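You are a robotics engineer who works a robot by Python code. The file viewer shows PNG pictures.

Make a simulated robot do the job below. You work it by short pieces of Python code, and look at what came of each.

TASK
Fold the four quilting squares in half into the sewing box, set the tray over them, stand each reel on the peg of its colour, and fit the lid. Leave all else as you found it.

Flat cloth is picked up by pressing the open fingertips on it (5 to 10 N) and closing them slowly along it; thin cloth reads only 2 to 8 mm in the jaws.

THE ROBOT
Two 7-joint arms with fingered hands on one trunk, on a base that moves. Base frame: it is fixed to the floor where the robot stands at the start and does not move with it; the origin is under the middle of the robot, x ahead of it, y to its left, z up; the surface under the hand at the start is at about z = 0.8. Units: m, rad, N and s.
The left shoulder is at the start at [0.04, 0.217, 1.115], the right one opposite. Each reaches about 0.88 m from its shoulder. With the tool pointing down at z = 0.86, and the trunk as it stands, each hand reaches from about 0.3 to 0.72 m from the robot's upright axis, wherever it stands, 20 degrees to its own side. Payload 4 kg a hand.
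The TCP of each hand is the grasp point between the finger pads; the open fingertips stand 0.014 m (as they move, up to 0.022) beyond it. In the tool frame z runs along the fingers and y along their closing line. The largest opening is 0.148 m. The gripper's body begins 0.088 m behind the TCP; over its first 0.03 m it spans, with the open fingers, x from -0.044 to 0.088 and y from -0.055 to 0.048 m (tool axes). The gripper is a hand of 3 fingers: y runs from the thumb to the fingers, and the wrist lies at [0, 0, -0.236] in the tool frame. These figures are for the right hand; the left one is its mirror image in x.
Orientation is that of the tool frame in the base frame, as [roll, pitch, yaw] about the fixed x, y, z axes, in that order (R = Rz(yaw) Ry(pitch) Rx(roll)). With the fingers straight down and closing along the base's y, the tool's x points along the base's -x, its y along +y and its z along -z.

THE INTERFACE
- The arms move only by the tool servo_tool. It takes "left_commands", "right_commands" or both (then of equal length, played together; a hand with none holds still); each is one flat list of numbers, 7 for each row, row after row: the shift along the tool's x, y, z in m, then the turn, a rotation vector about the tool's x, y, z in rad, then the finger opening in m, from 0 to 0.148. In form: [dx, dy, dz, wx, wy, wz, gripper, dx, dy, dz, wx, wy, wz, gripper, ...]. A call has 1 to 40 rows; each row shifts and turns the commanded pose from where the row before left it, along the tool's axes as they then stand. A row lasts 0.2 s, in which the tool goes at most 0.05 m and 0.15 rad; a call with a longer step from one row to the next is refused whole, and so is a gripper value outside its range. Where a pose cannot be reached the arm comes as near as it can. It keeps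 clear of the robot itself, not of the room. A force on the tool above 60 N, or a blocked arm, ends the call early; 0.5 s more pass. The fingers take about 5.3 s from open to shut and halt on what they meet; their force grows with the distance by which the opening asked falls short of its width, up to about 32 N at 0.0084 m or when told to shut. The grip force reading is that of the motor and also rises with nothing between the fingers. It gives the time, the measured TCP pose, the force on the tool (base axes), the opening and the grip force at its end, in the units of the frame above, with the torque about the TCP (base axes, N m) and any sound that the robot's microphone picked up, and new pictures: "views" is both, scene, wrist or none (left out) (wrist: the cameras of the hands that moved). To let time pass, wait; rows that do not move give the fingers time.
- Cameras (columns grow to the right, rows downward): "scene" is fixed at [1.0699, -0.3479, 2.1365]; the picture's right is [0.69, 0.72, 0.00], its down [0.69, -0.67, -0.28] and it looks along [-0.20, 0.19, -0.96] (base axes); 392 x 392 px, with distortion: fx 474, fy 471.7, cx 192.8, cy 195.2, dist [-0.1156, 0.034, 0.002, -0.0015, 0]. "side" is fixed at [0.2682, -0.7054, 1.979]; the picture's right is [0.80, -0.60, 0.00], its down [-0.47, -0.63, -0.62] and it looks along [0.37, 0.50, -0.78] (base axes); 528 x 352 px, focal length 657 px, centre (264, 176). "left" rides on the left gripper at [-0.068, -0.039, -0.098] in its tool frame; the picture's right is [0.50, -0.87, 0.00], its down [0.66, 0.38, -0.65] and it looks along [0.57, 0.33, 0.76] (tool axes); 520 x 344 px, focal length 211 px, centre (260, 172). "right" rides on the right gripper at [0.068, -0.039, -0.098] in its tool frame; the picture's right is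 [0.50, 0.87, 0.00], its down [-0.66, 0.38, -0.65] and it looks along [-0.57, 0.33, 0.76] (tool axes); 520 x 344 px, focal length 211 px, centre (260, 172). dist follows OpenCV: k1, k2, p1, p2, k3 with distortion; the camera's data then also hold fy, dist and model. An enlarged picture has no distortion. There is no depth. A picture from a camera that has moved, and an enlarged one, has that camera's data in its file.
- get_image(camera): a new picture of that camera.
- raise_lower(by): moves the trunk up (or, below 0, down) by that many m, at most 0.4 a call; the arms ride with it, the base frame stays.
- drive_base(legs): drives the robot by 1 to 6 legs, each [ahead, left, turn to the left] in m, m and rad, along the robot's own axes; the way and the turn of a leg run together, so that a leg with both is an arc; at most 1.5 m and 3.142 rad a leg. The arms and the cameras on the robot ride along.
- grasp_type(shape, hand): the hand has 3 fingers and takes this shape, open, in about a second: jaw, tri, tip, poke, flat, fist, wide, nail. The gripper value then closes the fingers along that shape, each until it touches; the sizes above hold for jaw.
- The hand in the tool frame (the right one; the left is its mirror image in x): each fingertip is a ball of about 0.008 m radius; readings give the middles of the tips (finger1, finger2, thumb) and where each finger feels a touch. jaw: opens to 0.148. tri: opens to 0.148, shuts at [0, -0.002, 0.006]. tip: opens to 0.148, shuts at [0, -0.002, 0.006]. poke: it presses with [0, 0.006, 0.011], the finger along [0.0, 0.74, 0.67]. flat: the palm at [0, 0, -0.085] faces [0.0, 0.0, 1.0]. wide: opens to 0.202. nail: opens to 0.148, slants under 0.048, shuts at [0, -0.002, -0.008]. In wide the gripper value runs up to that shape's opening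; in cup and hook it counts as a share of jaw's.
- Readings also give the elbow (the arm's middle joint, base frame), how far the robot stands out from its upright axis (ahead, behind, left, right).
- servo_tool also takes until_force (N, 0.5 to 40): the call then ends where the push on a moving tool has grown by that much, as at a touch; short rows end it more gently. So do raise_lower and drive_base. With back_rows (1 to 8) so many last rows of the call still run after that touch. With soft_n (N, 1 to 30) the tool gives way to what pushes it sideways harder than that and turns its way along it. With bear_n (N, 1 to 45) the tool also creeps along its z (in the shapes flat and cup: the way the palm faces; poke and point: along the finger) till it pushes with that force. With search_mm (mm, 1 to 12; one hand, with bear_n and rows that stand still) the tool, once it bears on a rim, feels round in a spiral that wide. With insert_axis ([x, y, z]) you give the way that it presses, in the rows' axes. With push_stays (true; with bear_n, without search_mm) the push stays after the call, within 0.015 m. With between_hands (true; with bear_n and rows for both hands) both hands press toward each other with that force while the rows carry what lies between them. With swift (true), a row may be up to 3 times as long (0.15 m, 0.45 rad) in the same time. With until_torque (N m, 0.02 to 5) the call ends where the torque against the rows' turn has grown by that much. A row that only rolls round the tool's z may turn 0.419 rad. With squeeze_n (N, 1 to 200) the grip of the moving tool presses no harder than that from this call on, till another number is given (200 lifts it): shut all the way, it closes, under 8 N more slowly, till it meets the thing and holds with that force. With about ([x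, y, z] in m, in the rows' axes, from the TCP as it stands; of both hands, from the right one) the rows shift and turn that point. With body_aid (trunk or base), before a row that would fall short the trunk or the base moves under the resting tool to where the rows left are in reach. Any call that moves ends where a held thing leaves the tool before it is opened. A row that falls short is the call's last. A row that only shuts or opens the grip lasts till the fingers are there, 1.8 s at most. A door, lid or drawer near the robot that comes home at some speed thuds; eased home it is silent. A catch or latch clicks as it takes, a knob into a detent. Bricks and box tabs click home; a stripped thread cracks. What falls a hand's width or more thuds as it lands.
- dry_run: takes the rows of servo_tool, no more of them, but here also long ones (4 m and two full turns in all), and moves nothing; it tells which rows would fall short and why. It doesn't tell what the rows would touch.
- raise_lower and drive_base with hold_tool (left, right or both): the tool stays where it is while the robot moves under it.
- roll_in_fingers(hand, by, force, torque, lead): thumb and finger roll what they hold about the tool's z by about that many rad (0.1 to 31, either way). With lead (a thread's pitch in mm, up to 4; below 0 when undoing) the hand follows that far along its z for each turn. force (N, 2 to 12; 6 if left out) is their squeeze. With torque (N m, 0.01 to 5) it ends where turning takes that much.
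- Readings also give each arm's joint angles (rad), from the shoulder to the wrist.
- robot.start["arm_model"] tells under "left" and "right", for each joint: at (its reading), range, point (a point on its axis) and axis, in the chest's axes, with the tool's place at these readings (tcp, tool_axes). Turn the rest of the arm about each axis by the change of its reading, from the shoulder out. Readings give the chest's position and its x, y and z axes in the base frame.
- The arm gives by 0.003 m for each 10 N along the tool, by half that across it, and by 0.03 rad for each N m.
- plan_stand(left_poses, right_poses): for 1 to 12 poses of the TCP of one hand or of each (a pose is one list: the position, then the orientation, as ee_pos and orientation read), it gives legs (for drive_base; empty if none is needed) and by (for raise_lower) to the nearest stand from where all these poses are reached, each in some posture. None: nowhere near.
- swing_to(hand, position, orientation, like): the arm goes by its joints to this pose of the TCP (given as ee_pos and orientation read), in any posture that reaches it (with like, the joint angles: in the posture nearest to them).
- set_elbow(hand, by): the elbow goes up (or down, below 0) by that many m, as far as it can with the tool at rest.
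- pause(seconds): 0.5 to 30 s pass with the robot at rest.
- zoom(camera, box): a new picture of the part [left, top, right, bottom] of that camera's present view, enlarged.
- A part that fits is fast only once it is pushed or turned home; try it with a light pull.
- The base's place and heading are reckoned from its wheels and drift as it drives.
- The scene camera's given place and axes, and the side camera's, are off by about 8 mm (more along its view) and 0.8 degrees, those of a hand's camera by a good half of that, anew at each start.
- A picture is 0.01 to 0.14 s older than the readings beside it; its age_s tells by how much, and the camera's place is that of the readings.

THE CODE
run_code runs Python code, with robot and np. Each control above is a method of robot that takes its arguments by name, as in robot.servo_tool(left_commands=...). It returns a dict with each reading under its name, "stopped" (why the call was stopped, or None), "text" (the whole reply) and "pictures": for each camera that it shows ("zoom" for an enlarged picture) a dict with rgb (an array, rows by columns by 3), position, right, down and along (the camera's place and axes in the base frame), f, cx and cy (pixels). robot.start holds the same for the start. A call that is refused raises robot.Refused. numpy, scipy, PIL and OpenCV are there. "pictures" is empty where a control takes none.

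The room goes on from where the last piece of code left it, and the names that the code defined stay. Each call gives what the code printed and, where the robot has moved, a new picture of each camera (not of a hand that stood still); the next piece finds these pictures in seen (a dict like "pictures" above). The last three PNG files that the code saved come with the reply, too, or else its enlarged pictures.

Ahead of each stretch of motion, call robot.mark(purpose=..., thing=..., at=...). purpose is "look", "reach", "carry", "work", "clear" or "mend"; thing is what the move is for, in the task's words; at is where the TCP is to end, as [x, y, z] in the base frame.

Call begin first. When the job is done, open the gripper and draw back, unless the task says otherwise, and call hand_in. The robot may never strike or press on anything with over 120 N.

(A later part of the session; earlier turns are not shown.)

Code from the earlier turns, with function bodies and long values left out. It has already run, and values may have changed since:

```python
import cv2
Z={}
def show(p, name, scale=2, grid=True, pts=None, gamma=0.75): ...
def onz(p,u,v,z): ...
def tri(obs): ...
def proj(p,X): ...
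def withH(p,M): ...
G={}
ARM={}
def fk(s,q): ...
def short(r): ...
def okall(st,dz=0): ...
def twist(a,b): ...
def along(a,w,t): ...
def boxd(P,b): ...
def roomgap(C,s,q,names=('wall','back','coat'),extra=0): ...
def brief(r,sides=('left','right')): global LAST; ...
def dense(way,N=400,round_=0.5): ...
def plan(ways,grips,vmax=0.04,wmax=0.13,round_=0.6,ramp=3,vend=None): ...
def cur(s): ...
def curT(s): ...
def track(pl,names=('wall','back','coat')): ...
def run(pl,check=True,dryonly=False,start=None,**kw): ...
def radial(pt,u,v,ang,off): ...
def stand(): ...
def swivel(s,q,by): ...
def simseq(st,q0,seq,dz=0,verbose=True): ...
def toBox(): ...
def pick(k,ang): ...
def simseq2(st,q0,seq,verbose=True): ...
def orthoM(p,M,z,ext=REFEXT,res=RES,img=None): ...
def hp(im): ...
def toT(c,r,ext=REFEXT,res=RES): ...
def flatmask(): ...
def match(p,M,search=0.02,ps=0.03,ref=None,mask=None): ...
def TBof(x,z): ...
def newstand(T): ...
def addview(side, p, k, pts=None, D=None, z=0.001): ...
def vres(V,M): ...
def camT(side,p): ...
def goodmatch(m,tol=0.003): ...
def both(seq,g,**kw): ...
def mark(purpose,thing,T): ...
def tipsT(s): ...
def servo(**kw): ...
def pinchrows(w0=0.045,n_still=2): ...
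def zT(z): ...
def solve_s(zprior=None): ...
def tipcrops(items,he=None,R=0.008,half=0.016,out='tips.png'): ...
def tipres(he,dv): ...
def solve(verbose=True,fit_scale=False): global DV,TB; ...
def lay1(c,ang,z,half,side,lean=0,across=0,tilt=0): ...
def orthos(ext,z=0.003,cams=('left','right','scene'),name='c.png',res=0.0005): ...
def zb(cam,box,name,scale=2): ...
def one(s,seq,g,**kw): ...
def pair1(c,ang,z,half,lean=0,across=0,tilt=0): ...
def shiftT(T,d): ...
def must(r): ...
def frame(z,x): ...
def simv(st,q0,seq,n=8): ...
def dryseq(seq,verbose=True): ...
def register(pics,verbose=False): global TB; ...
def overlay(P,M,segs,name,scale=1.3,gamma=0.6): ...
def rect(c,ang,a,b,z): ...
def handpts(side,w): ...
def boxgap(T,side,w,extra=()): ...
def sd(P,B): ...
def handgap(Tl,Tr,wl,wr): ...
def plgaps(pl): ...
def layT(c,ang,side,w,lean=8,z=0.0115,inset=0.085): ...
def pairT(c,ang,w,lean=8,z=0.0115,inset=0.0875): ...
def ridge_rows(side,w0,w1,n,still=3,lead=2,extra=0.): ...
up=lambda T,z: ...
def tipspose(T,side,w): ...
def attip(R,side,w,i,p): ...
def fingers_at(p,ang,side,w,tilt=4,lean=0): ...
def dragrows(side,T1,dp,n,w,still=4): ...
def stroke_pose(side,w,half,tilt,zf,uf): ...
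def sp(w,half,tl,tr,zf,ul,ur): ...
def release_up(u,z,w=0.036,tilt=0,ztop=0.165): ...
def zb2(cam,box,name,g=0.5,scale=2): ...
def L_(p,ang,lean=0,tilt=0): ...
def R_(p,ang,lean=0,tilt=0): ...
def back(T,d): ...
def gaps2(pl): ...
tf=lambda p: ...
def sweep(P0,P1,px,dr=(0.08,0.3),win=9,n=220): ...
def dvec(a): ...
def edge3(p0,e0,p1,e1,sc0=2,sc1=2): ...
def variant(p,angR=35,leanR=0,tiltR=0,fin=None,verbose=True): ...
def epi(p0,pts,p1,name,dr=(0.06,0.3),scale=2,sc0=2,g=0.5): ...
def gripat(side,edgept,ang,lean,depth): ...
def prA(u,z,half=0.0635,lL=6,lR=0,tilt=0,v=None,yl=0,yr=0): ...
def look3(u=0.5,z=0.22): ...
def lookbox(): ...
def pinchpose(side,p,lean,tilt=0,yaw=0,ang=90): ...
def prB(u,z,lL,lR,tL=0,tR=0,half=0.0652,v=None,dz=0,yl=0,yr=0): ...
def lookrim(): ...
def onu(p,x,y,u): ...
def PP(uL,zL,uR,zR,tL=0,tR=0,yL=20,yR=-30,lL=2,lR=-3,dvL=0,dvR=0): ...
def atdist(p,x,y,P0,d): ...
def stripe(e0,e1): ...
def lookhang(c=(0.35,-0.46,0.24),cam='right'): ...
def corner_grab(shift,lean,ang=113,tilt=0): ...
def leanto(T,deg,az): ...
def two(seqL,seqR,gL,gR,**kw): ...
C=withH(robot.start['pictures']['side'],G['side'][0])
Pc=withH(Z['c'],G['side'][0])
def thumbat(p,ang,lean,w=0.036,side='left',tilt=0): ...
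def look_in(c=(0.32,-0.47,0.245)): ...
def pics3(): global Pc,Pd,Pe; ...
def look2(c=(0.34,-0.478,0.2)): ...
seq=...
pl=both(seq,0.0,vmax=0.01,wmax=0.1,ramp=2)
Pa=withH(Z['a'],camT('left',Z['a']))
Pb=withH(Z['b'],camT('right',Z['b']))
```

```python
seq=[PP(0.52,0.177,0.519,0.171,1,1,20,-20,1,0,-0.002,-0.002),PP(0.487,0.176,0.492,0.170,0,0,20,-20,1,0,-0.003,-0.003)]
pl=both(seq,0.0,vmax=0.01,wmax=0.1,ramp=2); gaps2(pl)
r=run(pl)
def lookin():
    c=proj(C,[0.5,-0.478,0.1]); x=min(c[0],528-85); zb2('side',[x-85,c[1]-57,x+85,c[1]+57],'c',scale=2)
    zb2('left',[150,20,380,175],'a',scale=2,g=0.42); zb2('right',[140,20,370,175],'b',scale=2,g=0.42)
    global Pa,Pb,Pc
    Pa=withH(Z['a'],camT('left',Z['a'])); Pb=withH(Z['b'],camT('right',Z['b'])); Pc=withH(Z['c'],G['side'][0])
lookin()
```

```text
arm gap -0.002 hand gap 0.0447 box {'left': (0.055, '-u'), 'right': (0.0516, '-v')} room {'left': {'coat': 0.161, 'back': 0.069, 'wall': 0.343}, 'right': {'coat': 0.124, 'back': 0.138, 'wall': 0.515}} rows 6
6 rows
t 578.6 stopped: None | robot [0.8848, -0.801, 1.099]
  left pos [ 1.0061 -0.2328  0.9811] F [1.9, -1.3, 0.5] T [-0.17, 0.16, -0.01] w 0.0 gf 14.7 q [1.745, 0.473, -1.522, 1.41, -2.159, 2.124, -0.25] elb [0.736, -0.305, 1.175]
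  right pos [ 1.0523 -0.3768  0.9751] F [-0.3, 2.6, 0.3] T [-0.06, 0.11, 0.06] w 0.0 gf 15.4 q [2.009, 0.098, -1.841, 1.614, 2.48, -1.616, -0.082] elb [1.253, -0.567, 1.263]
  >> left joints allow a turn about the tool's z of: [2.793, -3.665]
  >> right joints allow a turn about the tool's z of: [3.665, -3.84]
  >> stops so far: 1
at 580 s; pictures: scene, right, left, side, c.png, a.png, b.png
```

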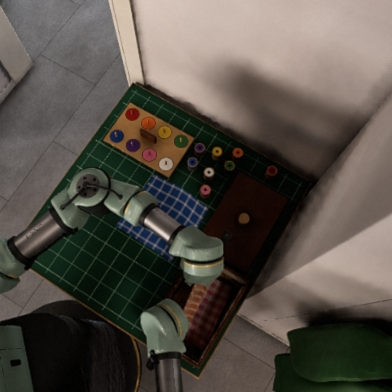

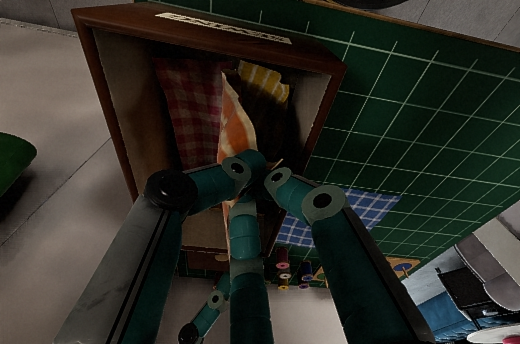

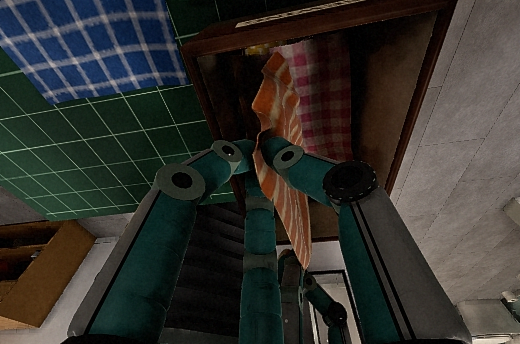

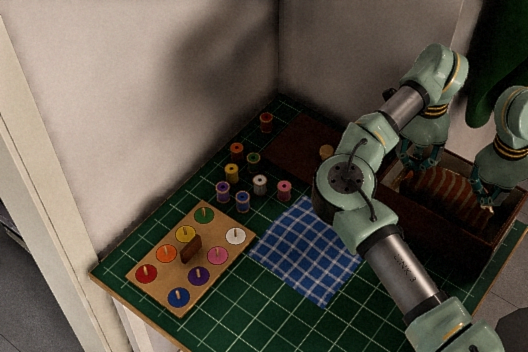

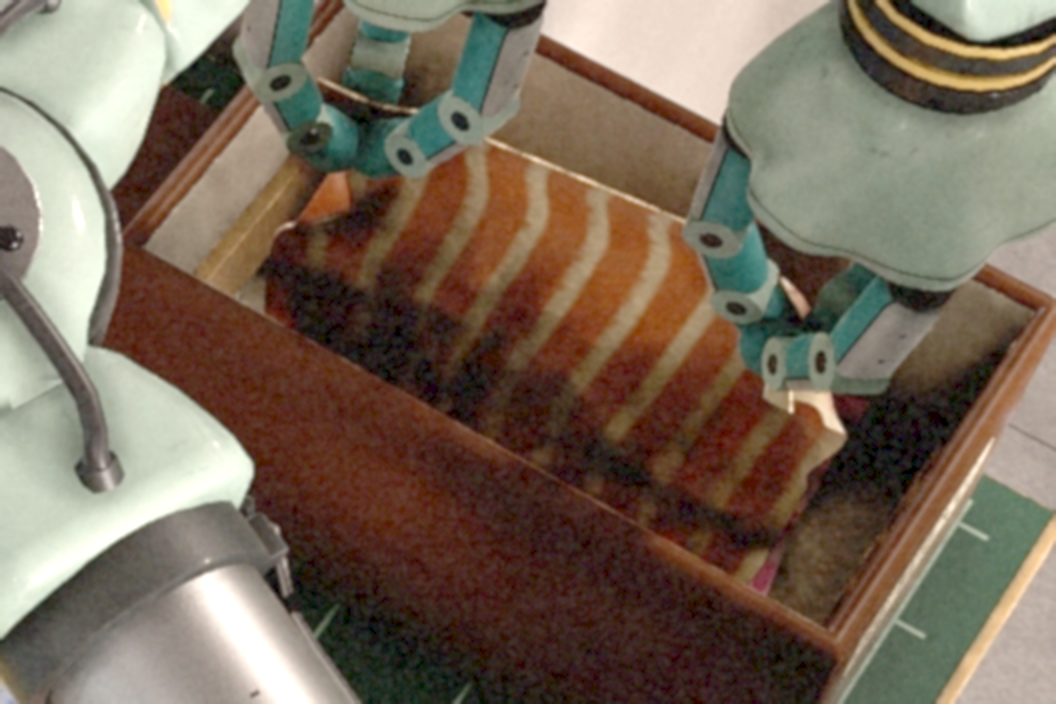

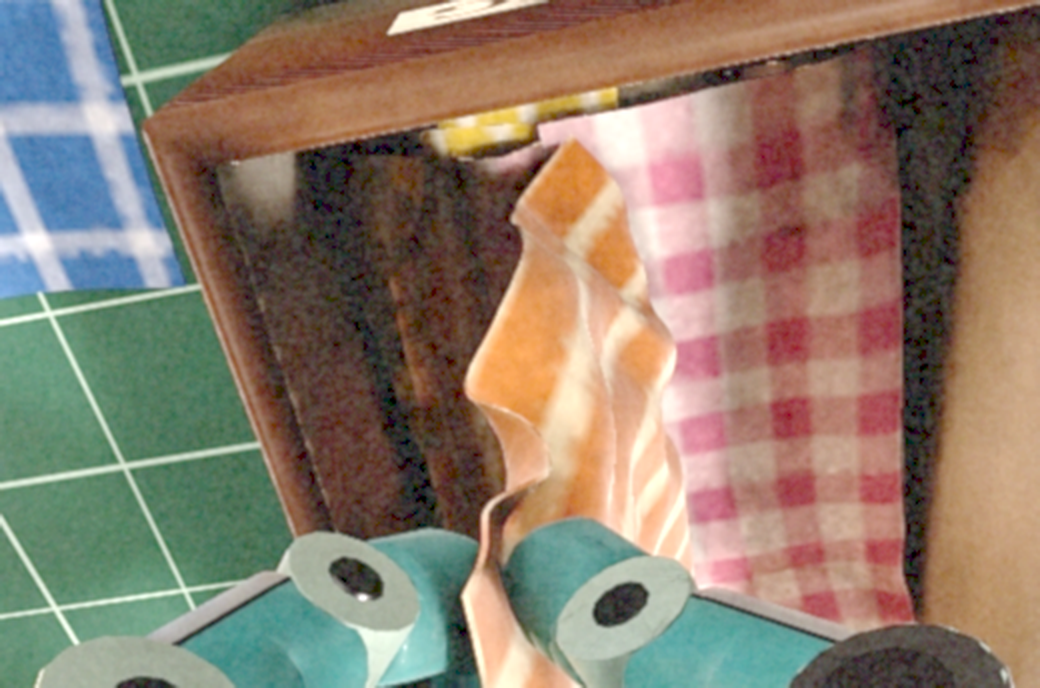

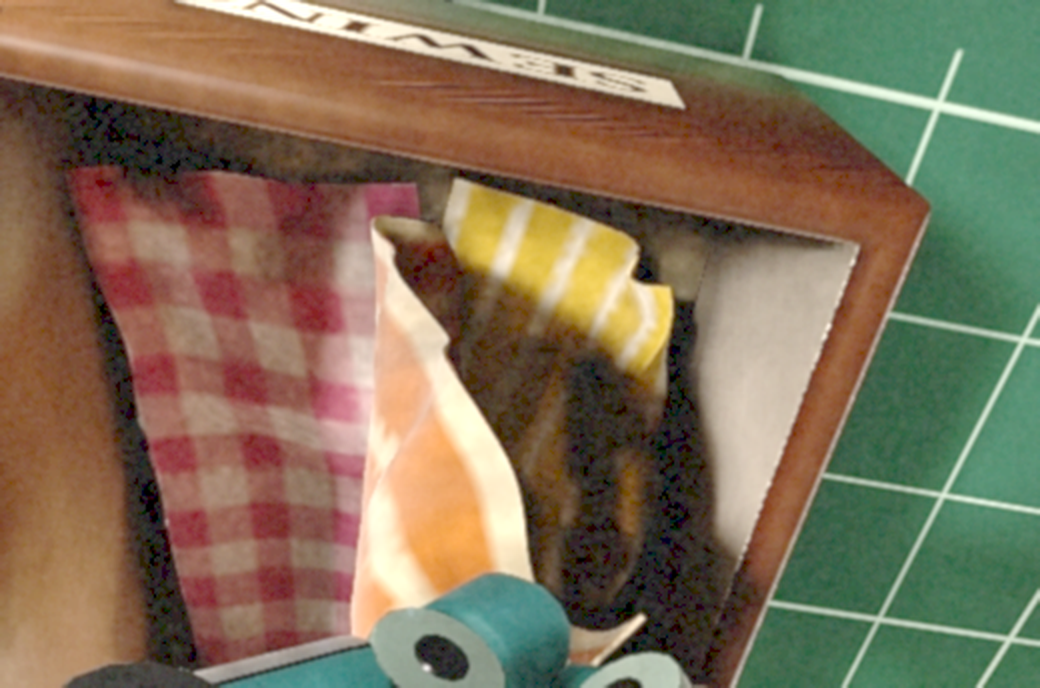

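```python
def dark(cam,box,name,g=0.6,pc=90):
    p=robot.zoom(camera=cam,box=[float(b) for b in box])['pictures']['zoom']; Z[name]=p
    acc=p['rgb'].astype(float)
    for i in range(5): acc+=robot.zoom(camera=cam,box=[float(b) for b in box])['pictures']['zoom']['rgb']
    im=cv2.GaussianBlur(acc/6,(0,0),1.0); im=255*np.clip(im/max(np.percentile(im,pc),12),0,1)**g
    q=dict(p); q['rgb']=im.astype(np.uint8); show(q,name,2,grid=False,gamma=1)
    return withH(p,camT(cam,p) if cam in ARM else G[cam][0])
Pa=dark('left',[195,40,330,130],'a',pc=65); Pb=dark('right',[195,50,330,140],'b',pc=70)
```

```text
at 583 s; pictures: a.png, b.png
```

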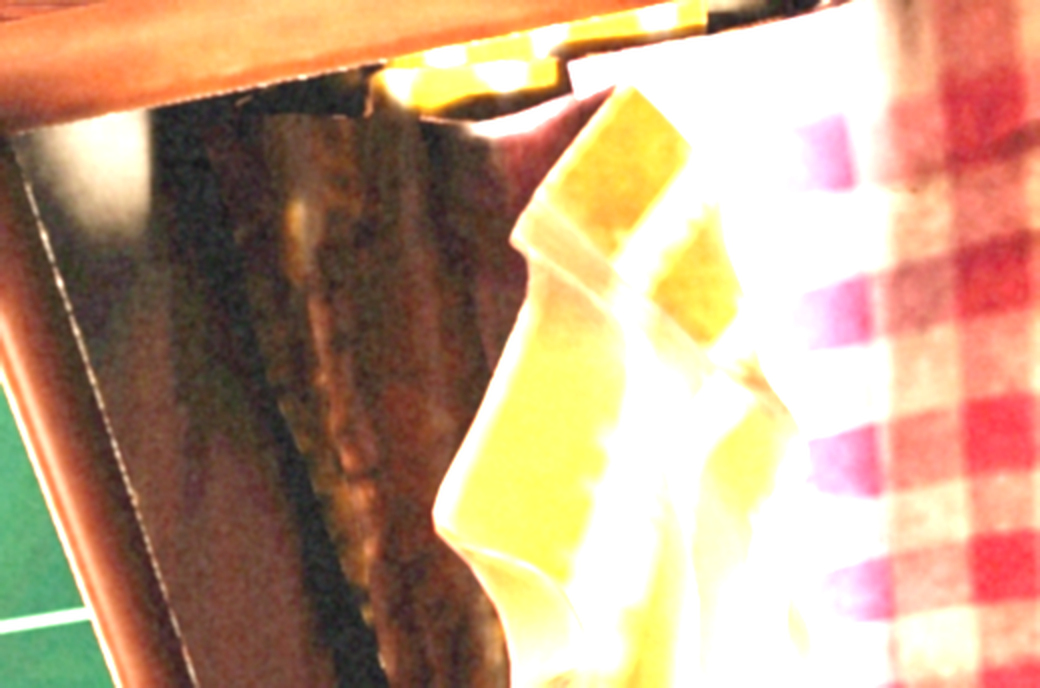

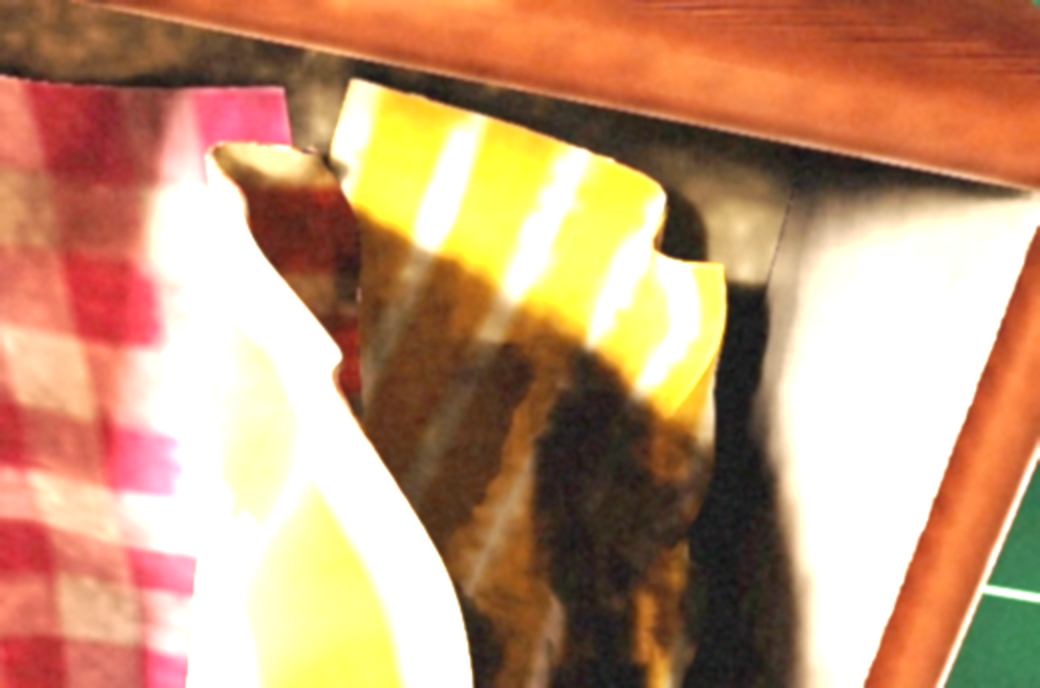

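```python
seq=[PP(0.497,0.205,0.497,0.202,1,1,20,-20,1,0,-0.003,-0.003),PP(0.54,0.216,0.53,0.214,5,5,20,-20,1,0,-0.003,-0.003),PP(0.580,0.208,0.560,0.206,9,9,20,-20,1,0,-0.003,-0.003)]
pl=both(seq,0.0,vmax=0.012,wmax=0.1,ramp=3); gaps2(pl)
mark('mend','orange quilting square',seq[-1][0])
r=run(pl); r=robot.pause(seconds=0.8)
lookin()
```

```text
arm gap -0.003 hand gap 0.045 box {'left': (0.025, 'back'), 'right': (0.0559, '-u')} room {'left': {'coat': 0.137, 'back': 0.037, 'wall': 0.344}, 'right': {'coat': 0.129, 'back': 0.136, 'wall': 0.516}} rows 12
12 rows
t 586.1 stopped: None | robot [0.8848, -0.801, 1.099]
  left pos [ 1.0949 -0.2078  1.0136] F [0.1, -1.0, 0.4] T [-0.1, -0.02, -0.01] w 0.0 gf 15.1 q [1.759, 0.286, -1.459, 1.105, -2.136, 2.007, -0.302] elb [0.803, -0.318, 1.185]
  right pos [ 1.1173 -0.3586  1.0106] F [0.0, 1.2, -0.1] T [0.04, 0.04, 0.04] w 0.0 gf 14.6 q [2.08, 0.138, -1.88, 1.55, 2.489, -1.751, -0.133] elb [1.261, -0.585, 1.285]
  >> left joints allow a turn about the tool's z of: [2.793, -3.665]
  >> right joints allow a turn about the tool's z of: [3.665, -3.665]
  >> stops so far: 1
at 588 s; pictures: scene, right, left, side, c.png, a.png, b.png
```

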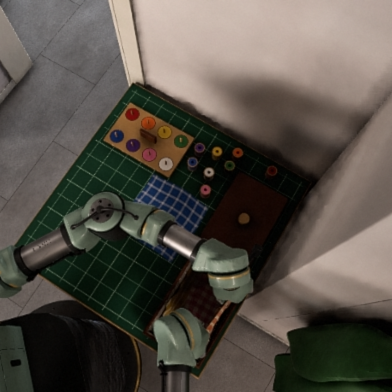

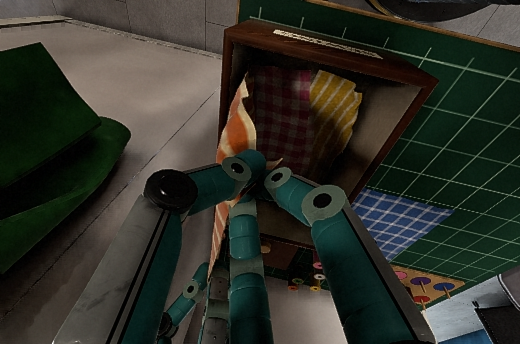

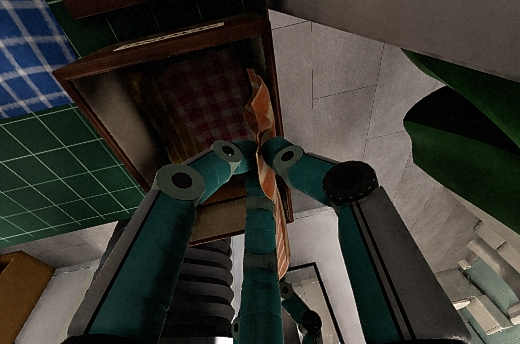

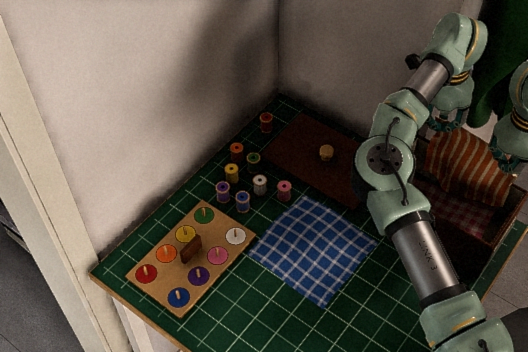

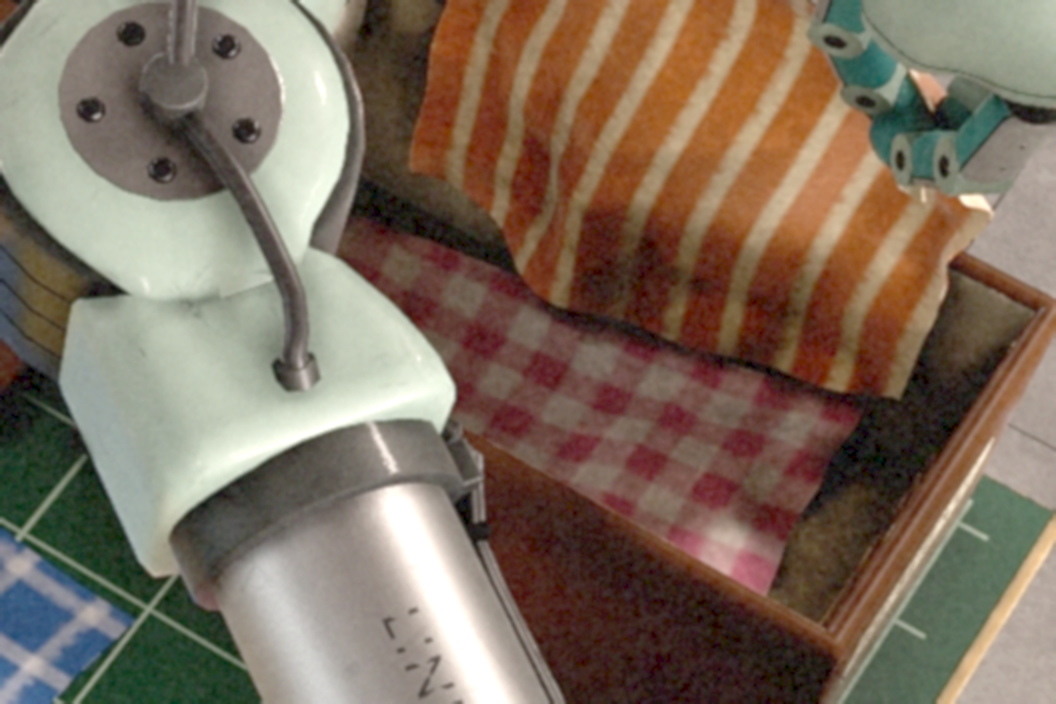

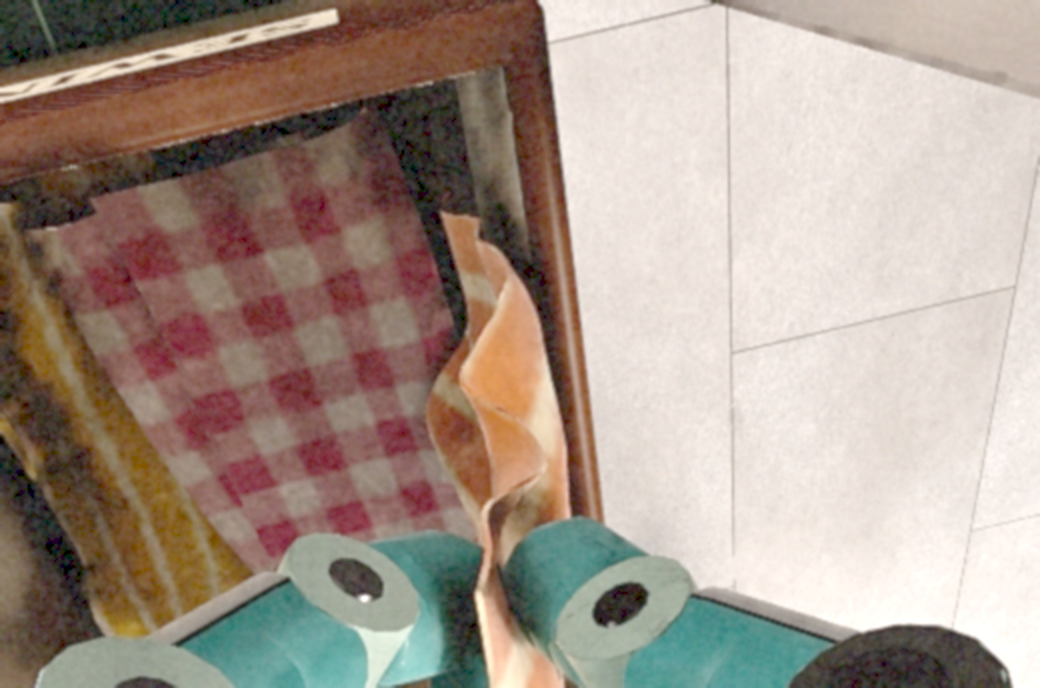

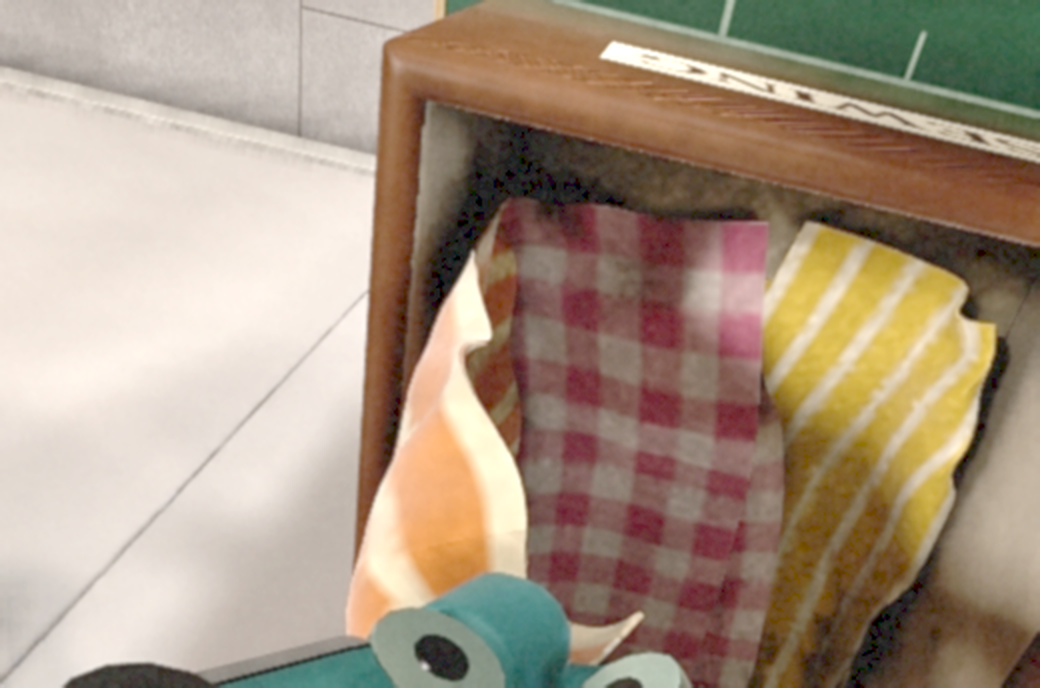

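```python
print('K1',tri([(Pa,442/2,212/2),(Pc,410/2,170/2)]),'K4',tri([(Pb,508/2,200/2),(Pc,895/2,397/2)]))
E=edge3(Pc,[(450,180),(500,225),(520,275),(560,308)],Pa,[(442,212),(460,280),(467,330),(440,375),(427,420),(445,480),(480,540)])
E=edge3(Pc,[(680,345),(730,358),(780,372),(840,392)],Pb,[(508,200),(515,270),(515,340),(522,420),(520,470),(525,560)])
print('left side edge'); E=edge3(Pc,[(412,140),(420,110),(428,60),(440,15)],Pa,[(442,212),(478,218),(482,240),(505,275),(490,320),(462,375),(490,408),(545,465)])
print('right side edge'); E=edge3(Pc,[(905,375),(925,335),(945,290),(950,260),(990,215)],Pb,[(508,200),(490,230),(475,255),(490,335),(468,350),(480,400),(515,460),(525,560)])
```

```text
K1 (array([ 0.5877, -0.3944,  0.0445]), [0.0015, 0.0015]) K4 (array([ 0.5927, -0.5727,  0.0536]), [0.0011, 0.0011])
[450. 180.] [455. 260.] [ 0.5892 -0.4073  0.0469] 0.0001
[500. 225.] [467. 330.] [ 0.5891 -0.4293  0.0382] 0.0
[520. 275.] [438. 381.] [ 0.578  -0.4444  0.0327] 0.0001
[560. 308.] [434. 442.] [ 0.5722 -0.4628  0.0345] 0.0
[680. 345.] [522. 432.] [ 0.5808 -0.5038  0.0375] 0.0001
[730. 358.] [519. 383.] [ 0.5839 -0.5204  0.0404] 0.0001
[780. 372.] [515. 325.] [ 0.5877 -0.5371  0.0418] 0.0001
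[840. 392.] [513. 250.] [ 0.5913 -0.5572  0.0432] 0.0001
left side edge
[412. 140.] [442. 212.] [ 0.5875 -0.3913  0.0592] 0.0006
[420. 110.] [454. 214.] [ 0.5899 -0.3896  0.0722] 0.0001
[428.  60.] [478. 221.] [ 0.5934 -0.3863  0.0937] 0.0
[440.  15.] [492. 255.] [ 0.5928 -0.3861  0.1181] 0.0001
right side edge
[905. 375.] [505. 205.] [ 0.5916 -0.5737  0.0668] 0.0
[925. 335.] [489. 232.] [ 0.5908 -0.5739  0.0907] 0.0
[945. 290.] [479. 275.] [ 0.5871 -0.574   0.1192] 0.0001
[950. 260.] [489. 332.] [ 0.5804 -0.5721  0.1408] 0.0
[990. 215.] [474. 373.] [ 0.5775 -0.5773  0.1714] 0.0
at 588 s; pictures: none, as the robot has not moved
```

```python
dv=-0.001
seq=[PP(0.579,0.193,0.559,0.190,9,9,20,-20,1,0,dv,dv),PP(0.556,0.180,0.543,0.176,8,8,20,-20,1,0,dv,dv),PP(0.540,0.160,0.535,0.156,7,7,20,-20,1,0,dv,dv)]
pl=both(seq,0.0,vmax=0.009,wmax=0.1,ramp=2); gaps2(pl)
mark('work','orange quilting square',PP(0.555,0.048,0.555,0.048)[0])
r=run(pl)
lookin()
```

```text
arm gap -0.003 hand gap 0.0452 box {'left': (0.0247, 'back'), 'right': (0.044, '-v')} room {'left': {'coat': 0.137, 'back': 0.037, 'wall': 0.343}, 'right': {'coat': 0.127, 'back': 0.135, 'wall': 0.514}} rows 9
9 rows
t 590.2 stopped: None | robot [0.8848, -0.801, 1.099]
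  left pos [ 1.0555 -0.2174  0.9654] F [0.6, -0.3, 0.7] T [-0.14, 0.08, -0.01] w 0.0 gf 14.9 q [1.677, 0.414, -1.463, 1.33, -2.159, 1.965, -0.188] elb [0.759, -0.305, 1.155]
  right pos [ 1.0919 -0.3635  0.9613] F [0.4, 0.8, 0.0] T [0.04, 0.14, 0.04] w 0.0 gf 14.9 q [1.998, 0.108, -1.888, 1.607, 2.393, -1.656, -0.073] elb [1.258, -0.567, 1.258]
  >> left joints allow a turn about the tool's z of: [2.793, -3.491]
  >> right joints allow a turn about the tool's z of: [3.665, -3.665]
  >> stops so far: 1
at 591 s; pictures: scene, right, left, side, c.png, a.png, b.png
```

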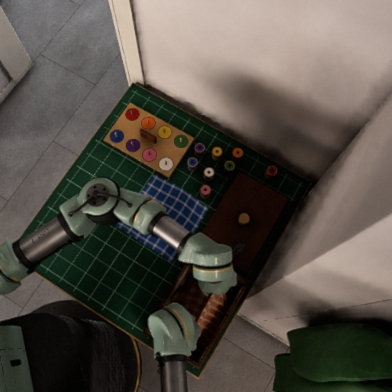

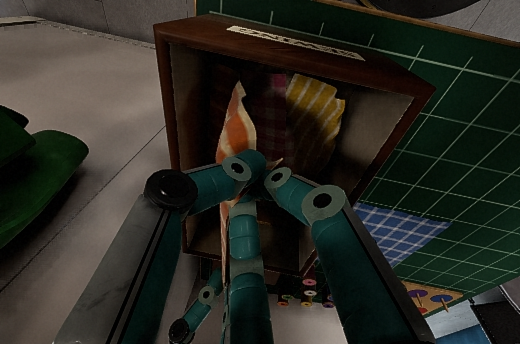

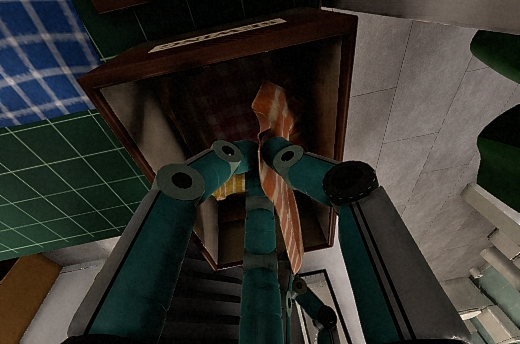

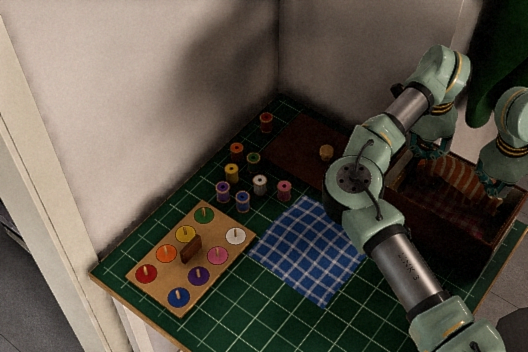

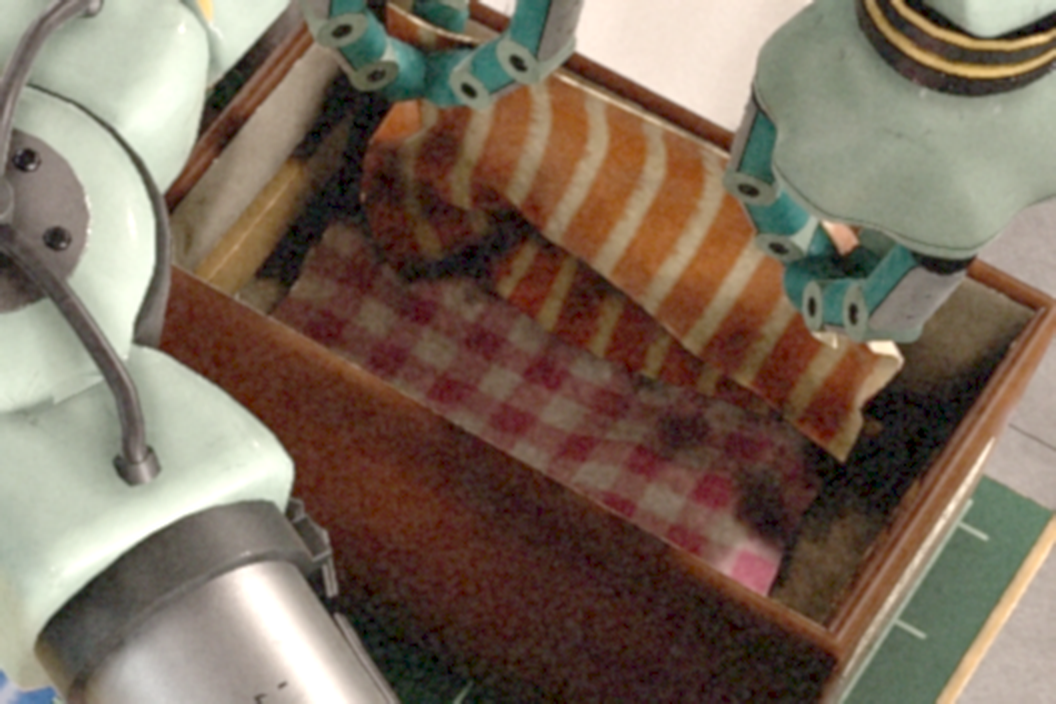

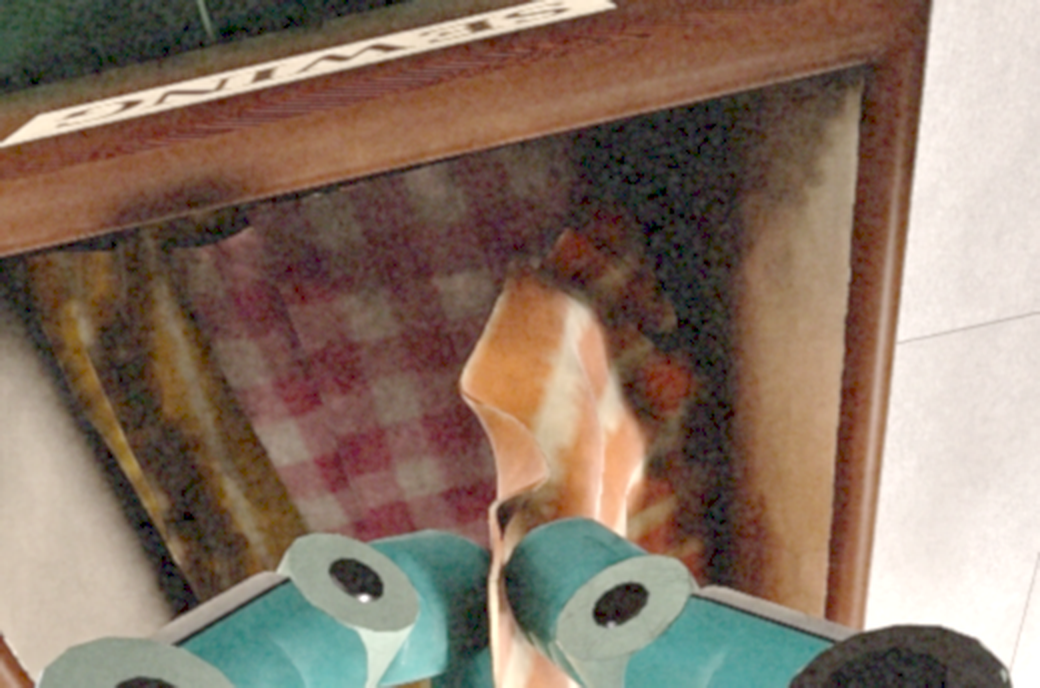

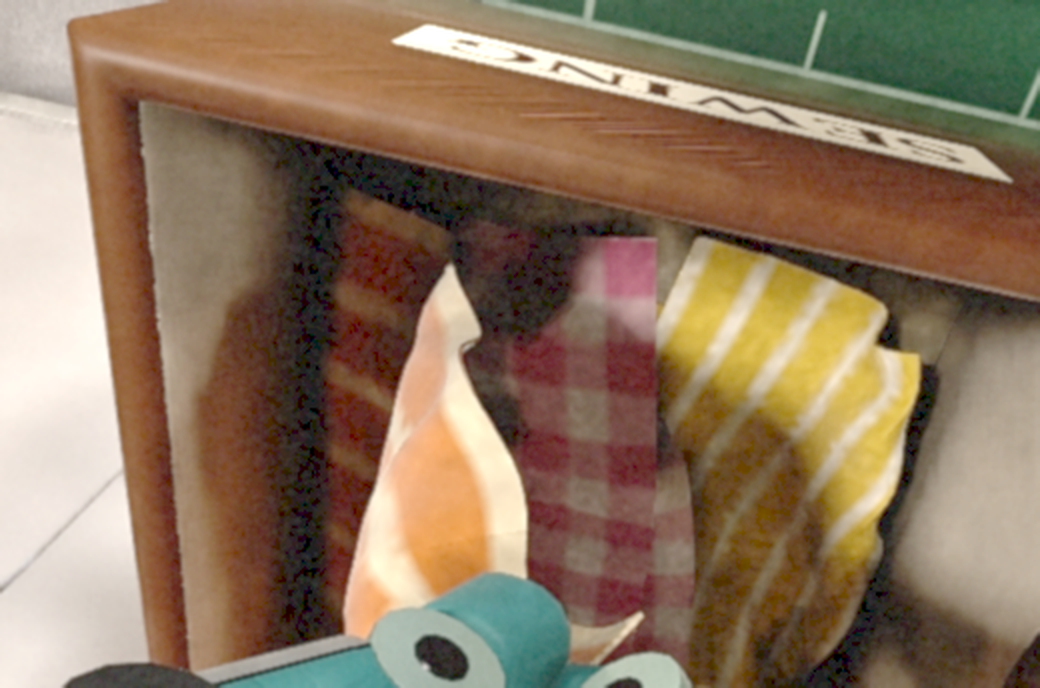

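```python
Pa=dark('left',[215,45,345,150],'a',pc=80); c=proj(C,[0.56,-0.46,0.04]); Pc=dark('side',[c[0]-48,c[1]-32,c[0]+48,c[1]+32],'c',pc=92)
```

```text
at 591 s; pictures: a.png, c.png
```

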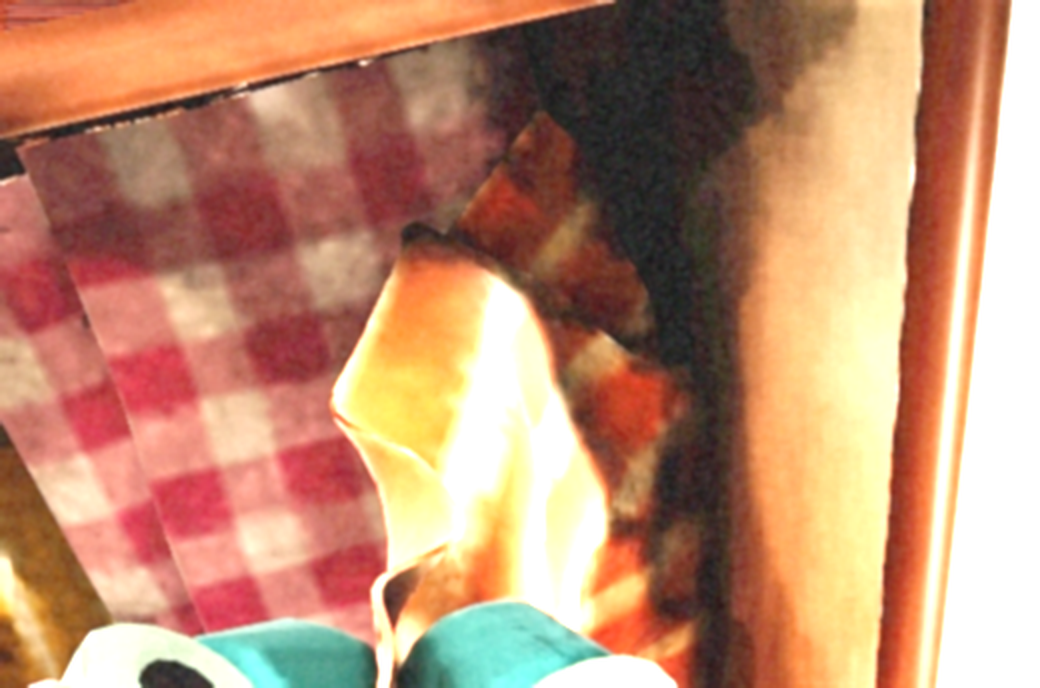

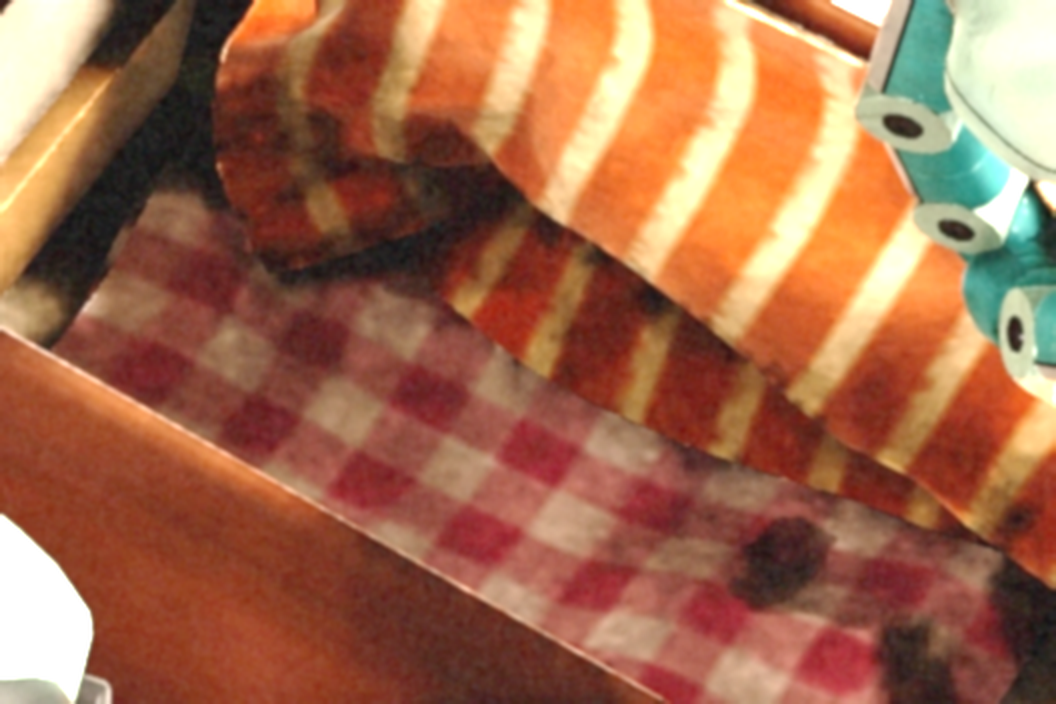

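```python
seq=[PP(0.515,0.165,0.513,0.160,5,5,20,-20,1,0,dv,dv),PP(0.493,0.170,0.493,0.165,3,3,20,-20,1,0,dv,dv)]
pl=both(seq,0.0,vmax=0.009,wmax=0.1,ramp=2); gaps2(pl)
r=run(pl)
lookin()
```

```text
arm gap -0.004 hand gap 0.0448 box {'left': (0.0489, '+v'), 'right': (0.0446, '-v')} room {'left': {'coat': 0.177, 'back': 0.075, 'wall': 0.343}, 'right': {'coat': 0.129, 'back': 0.146, 'wall': 0.513}} rows 7
7 rows
t 592.6 stopped: None | robot [0.8848, -0.801, 1.099]
  left pos [ 1.0117 -0.23    0.9751] F [1.4, -0.1, 0.3] T [-0.24, 0.15, -0.01] w 0.0 gf 15.2 q [1.712, 0.49, -1.484, 1.433, -2.161, 2.075, -0.218] elb [0.73, -0.303, 1.165]
  right pos [ 1.0523 -0.3751  0.9704] F [0.8, 1.5, -0.2] T [-0.01, 0.23, 0.03] w 0.0 gf 15.1 q [2.007, 0.08, -1.845, 1.63, 2.438, -1.621, -0.04] elb [1.247, -0.564, 1.263]
  >> left joints allow a turn about the tool's z of: [2.793, -3.665]
  >> right joints allow a turn about the tool's z of: [3.665, -3.84]
  >> stops so far: 1
at 593 s; pictures: scene, right, left, side, c.png, a.png, b.png
```

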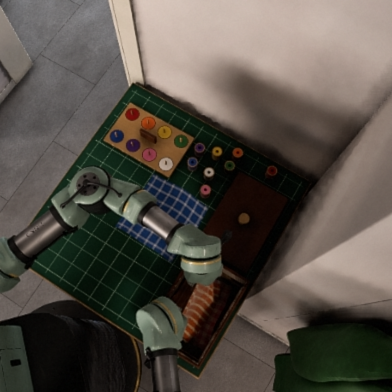

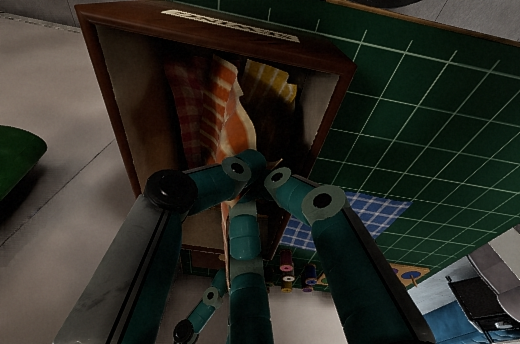

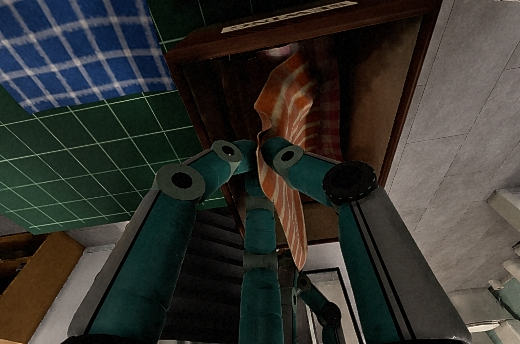

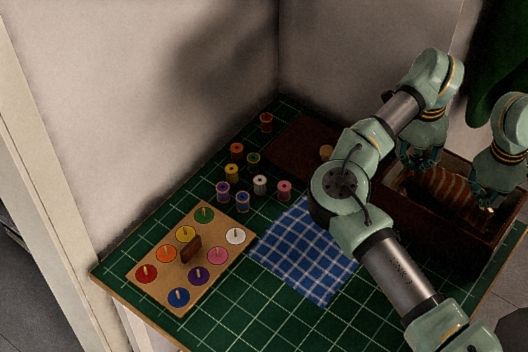

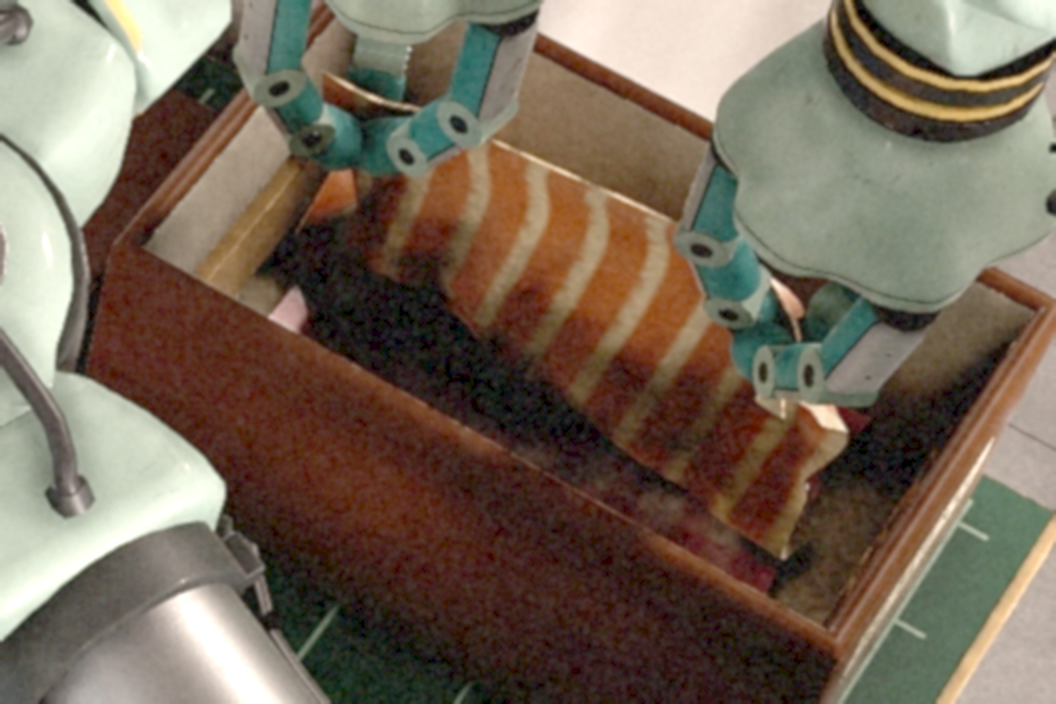

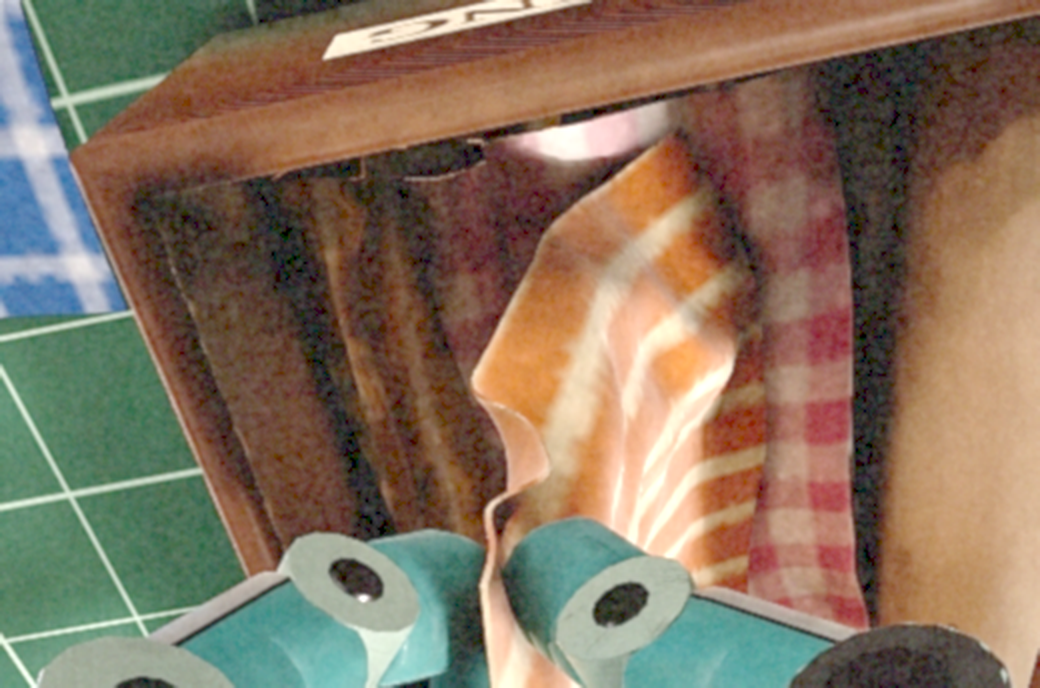

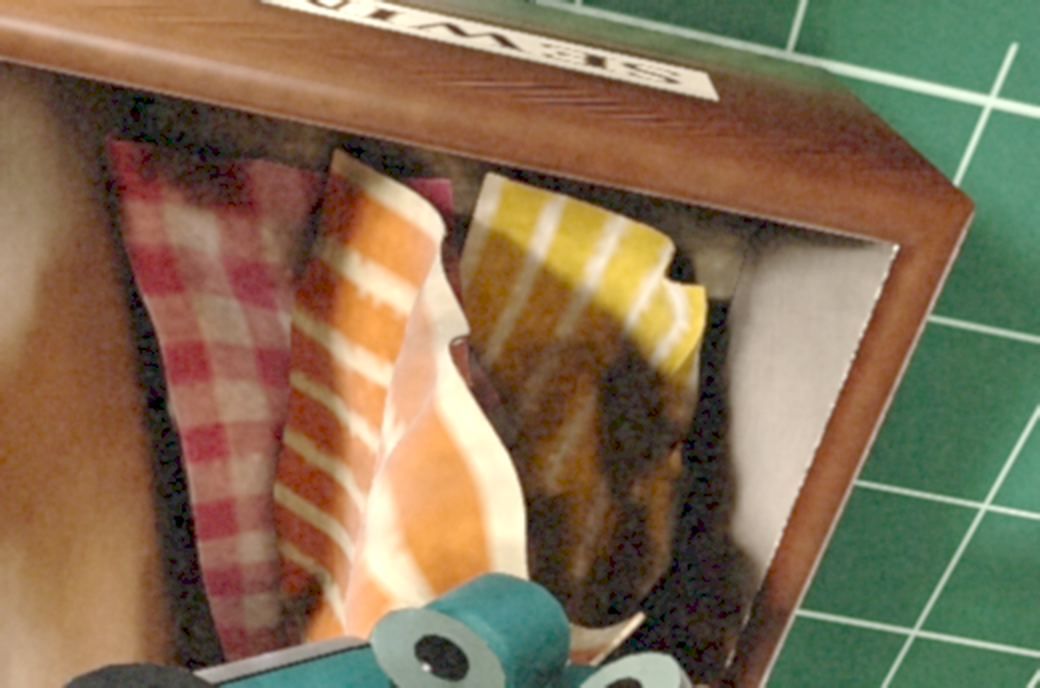

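```python
def pl_(P,pts,z,sc=2): return np.round([onz(P,x/sc,y/sc,z) for x,y in pts],3).tolist()
for z in (0.02,0.03):
    print(pl_(Pa,[(675,135),(750,270),(765,420),(750,590)],z)); print(pl_(Pb,[(337,150),(292,320),(275,500),(285,590)],z))
```

```text
[[0.542, -0.384, 0.02], [0.56, -0.419, 0.02], [0.564, -0.462, 0.02], [0.56, -0.523, 0.02]]
[[0.55, -0.574, 0.02], [0.56, -0.532, 0.02], [0.565, -0.476, 0.02], [0.562, -0.443, 0.02]]
[[0.54, -0.382, 0.03], [0.557, -0.415, 0.03], [0.562, -0.457, 0.03], [0.558, -0.515, 0.03]]
[[0.548, -0.576, 0.03], [0.558, -0.536, 0.03], [0.562, -0.483, 0.03], [0.56, -0.451, 0.03]]
at 593 s; pictures: none, as the robot has not moved
```

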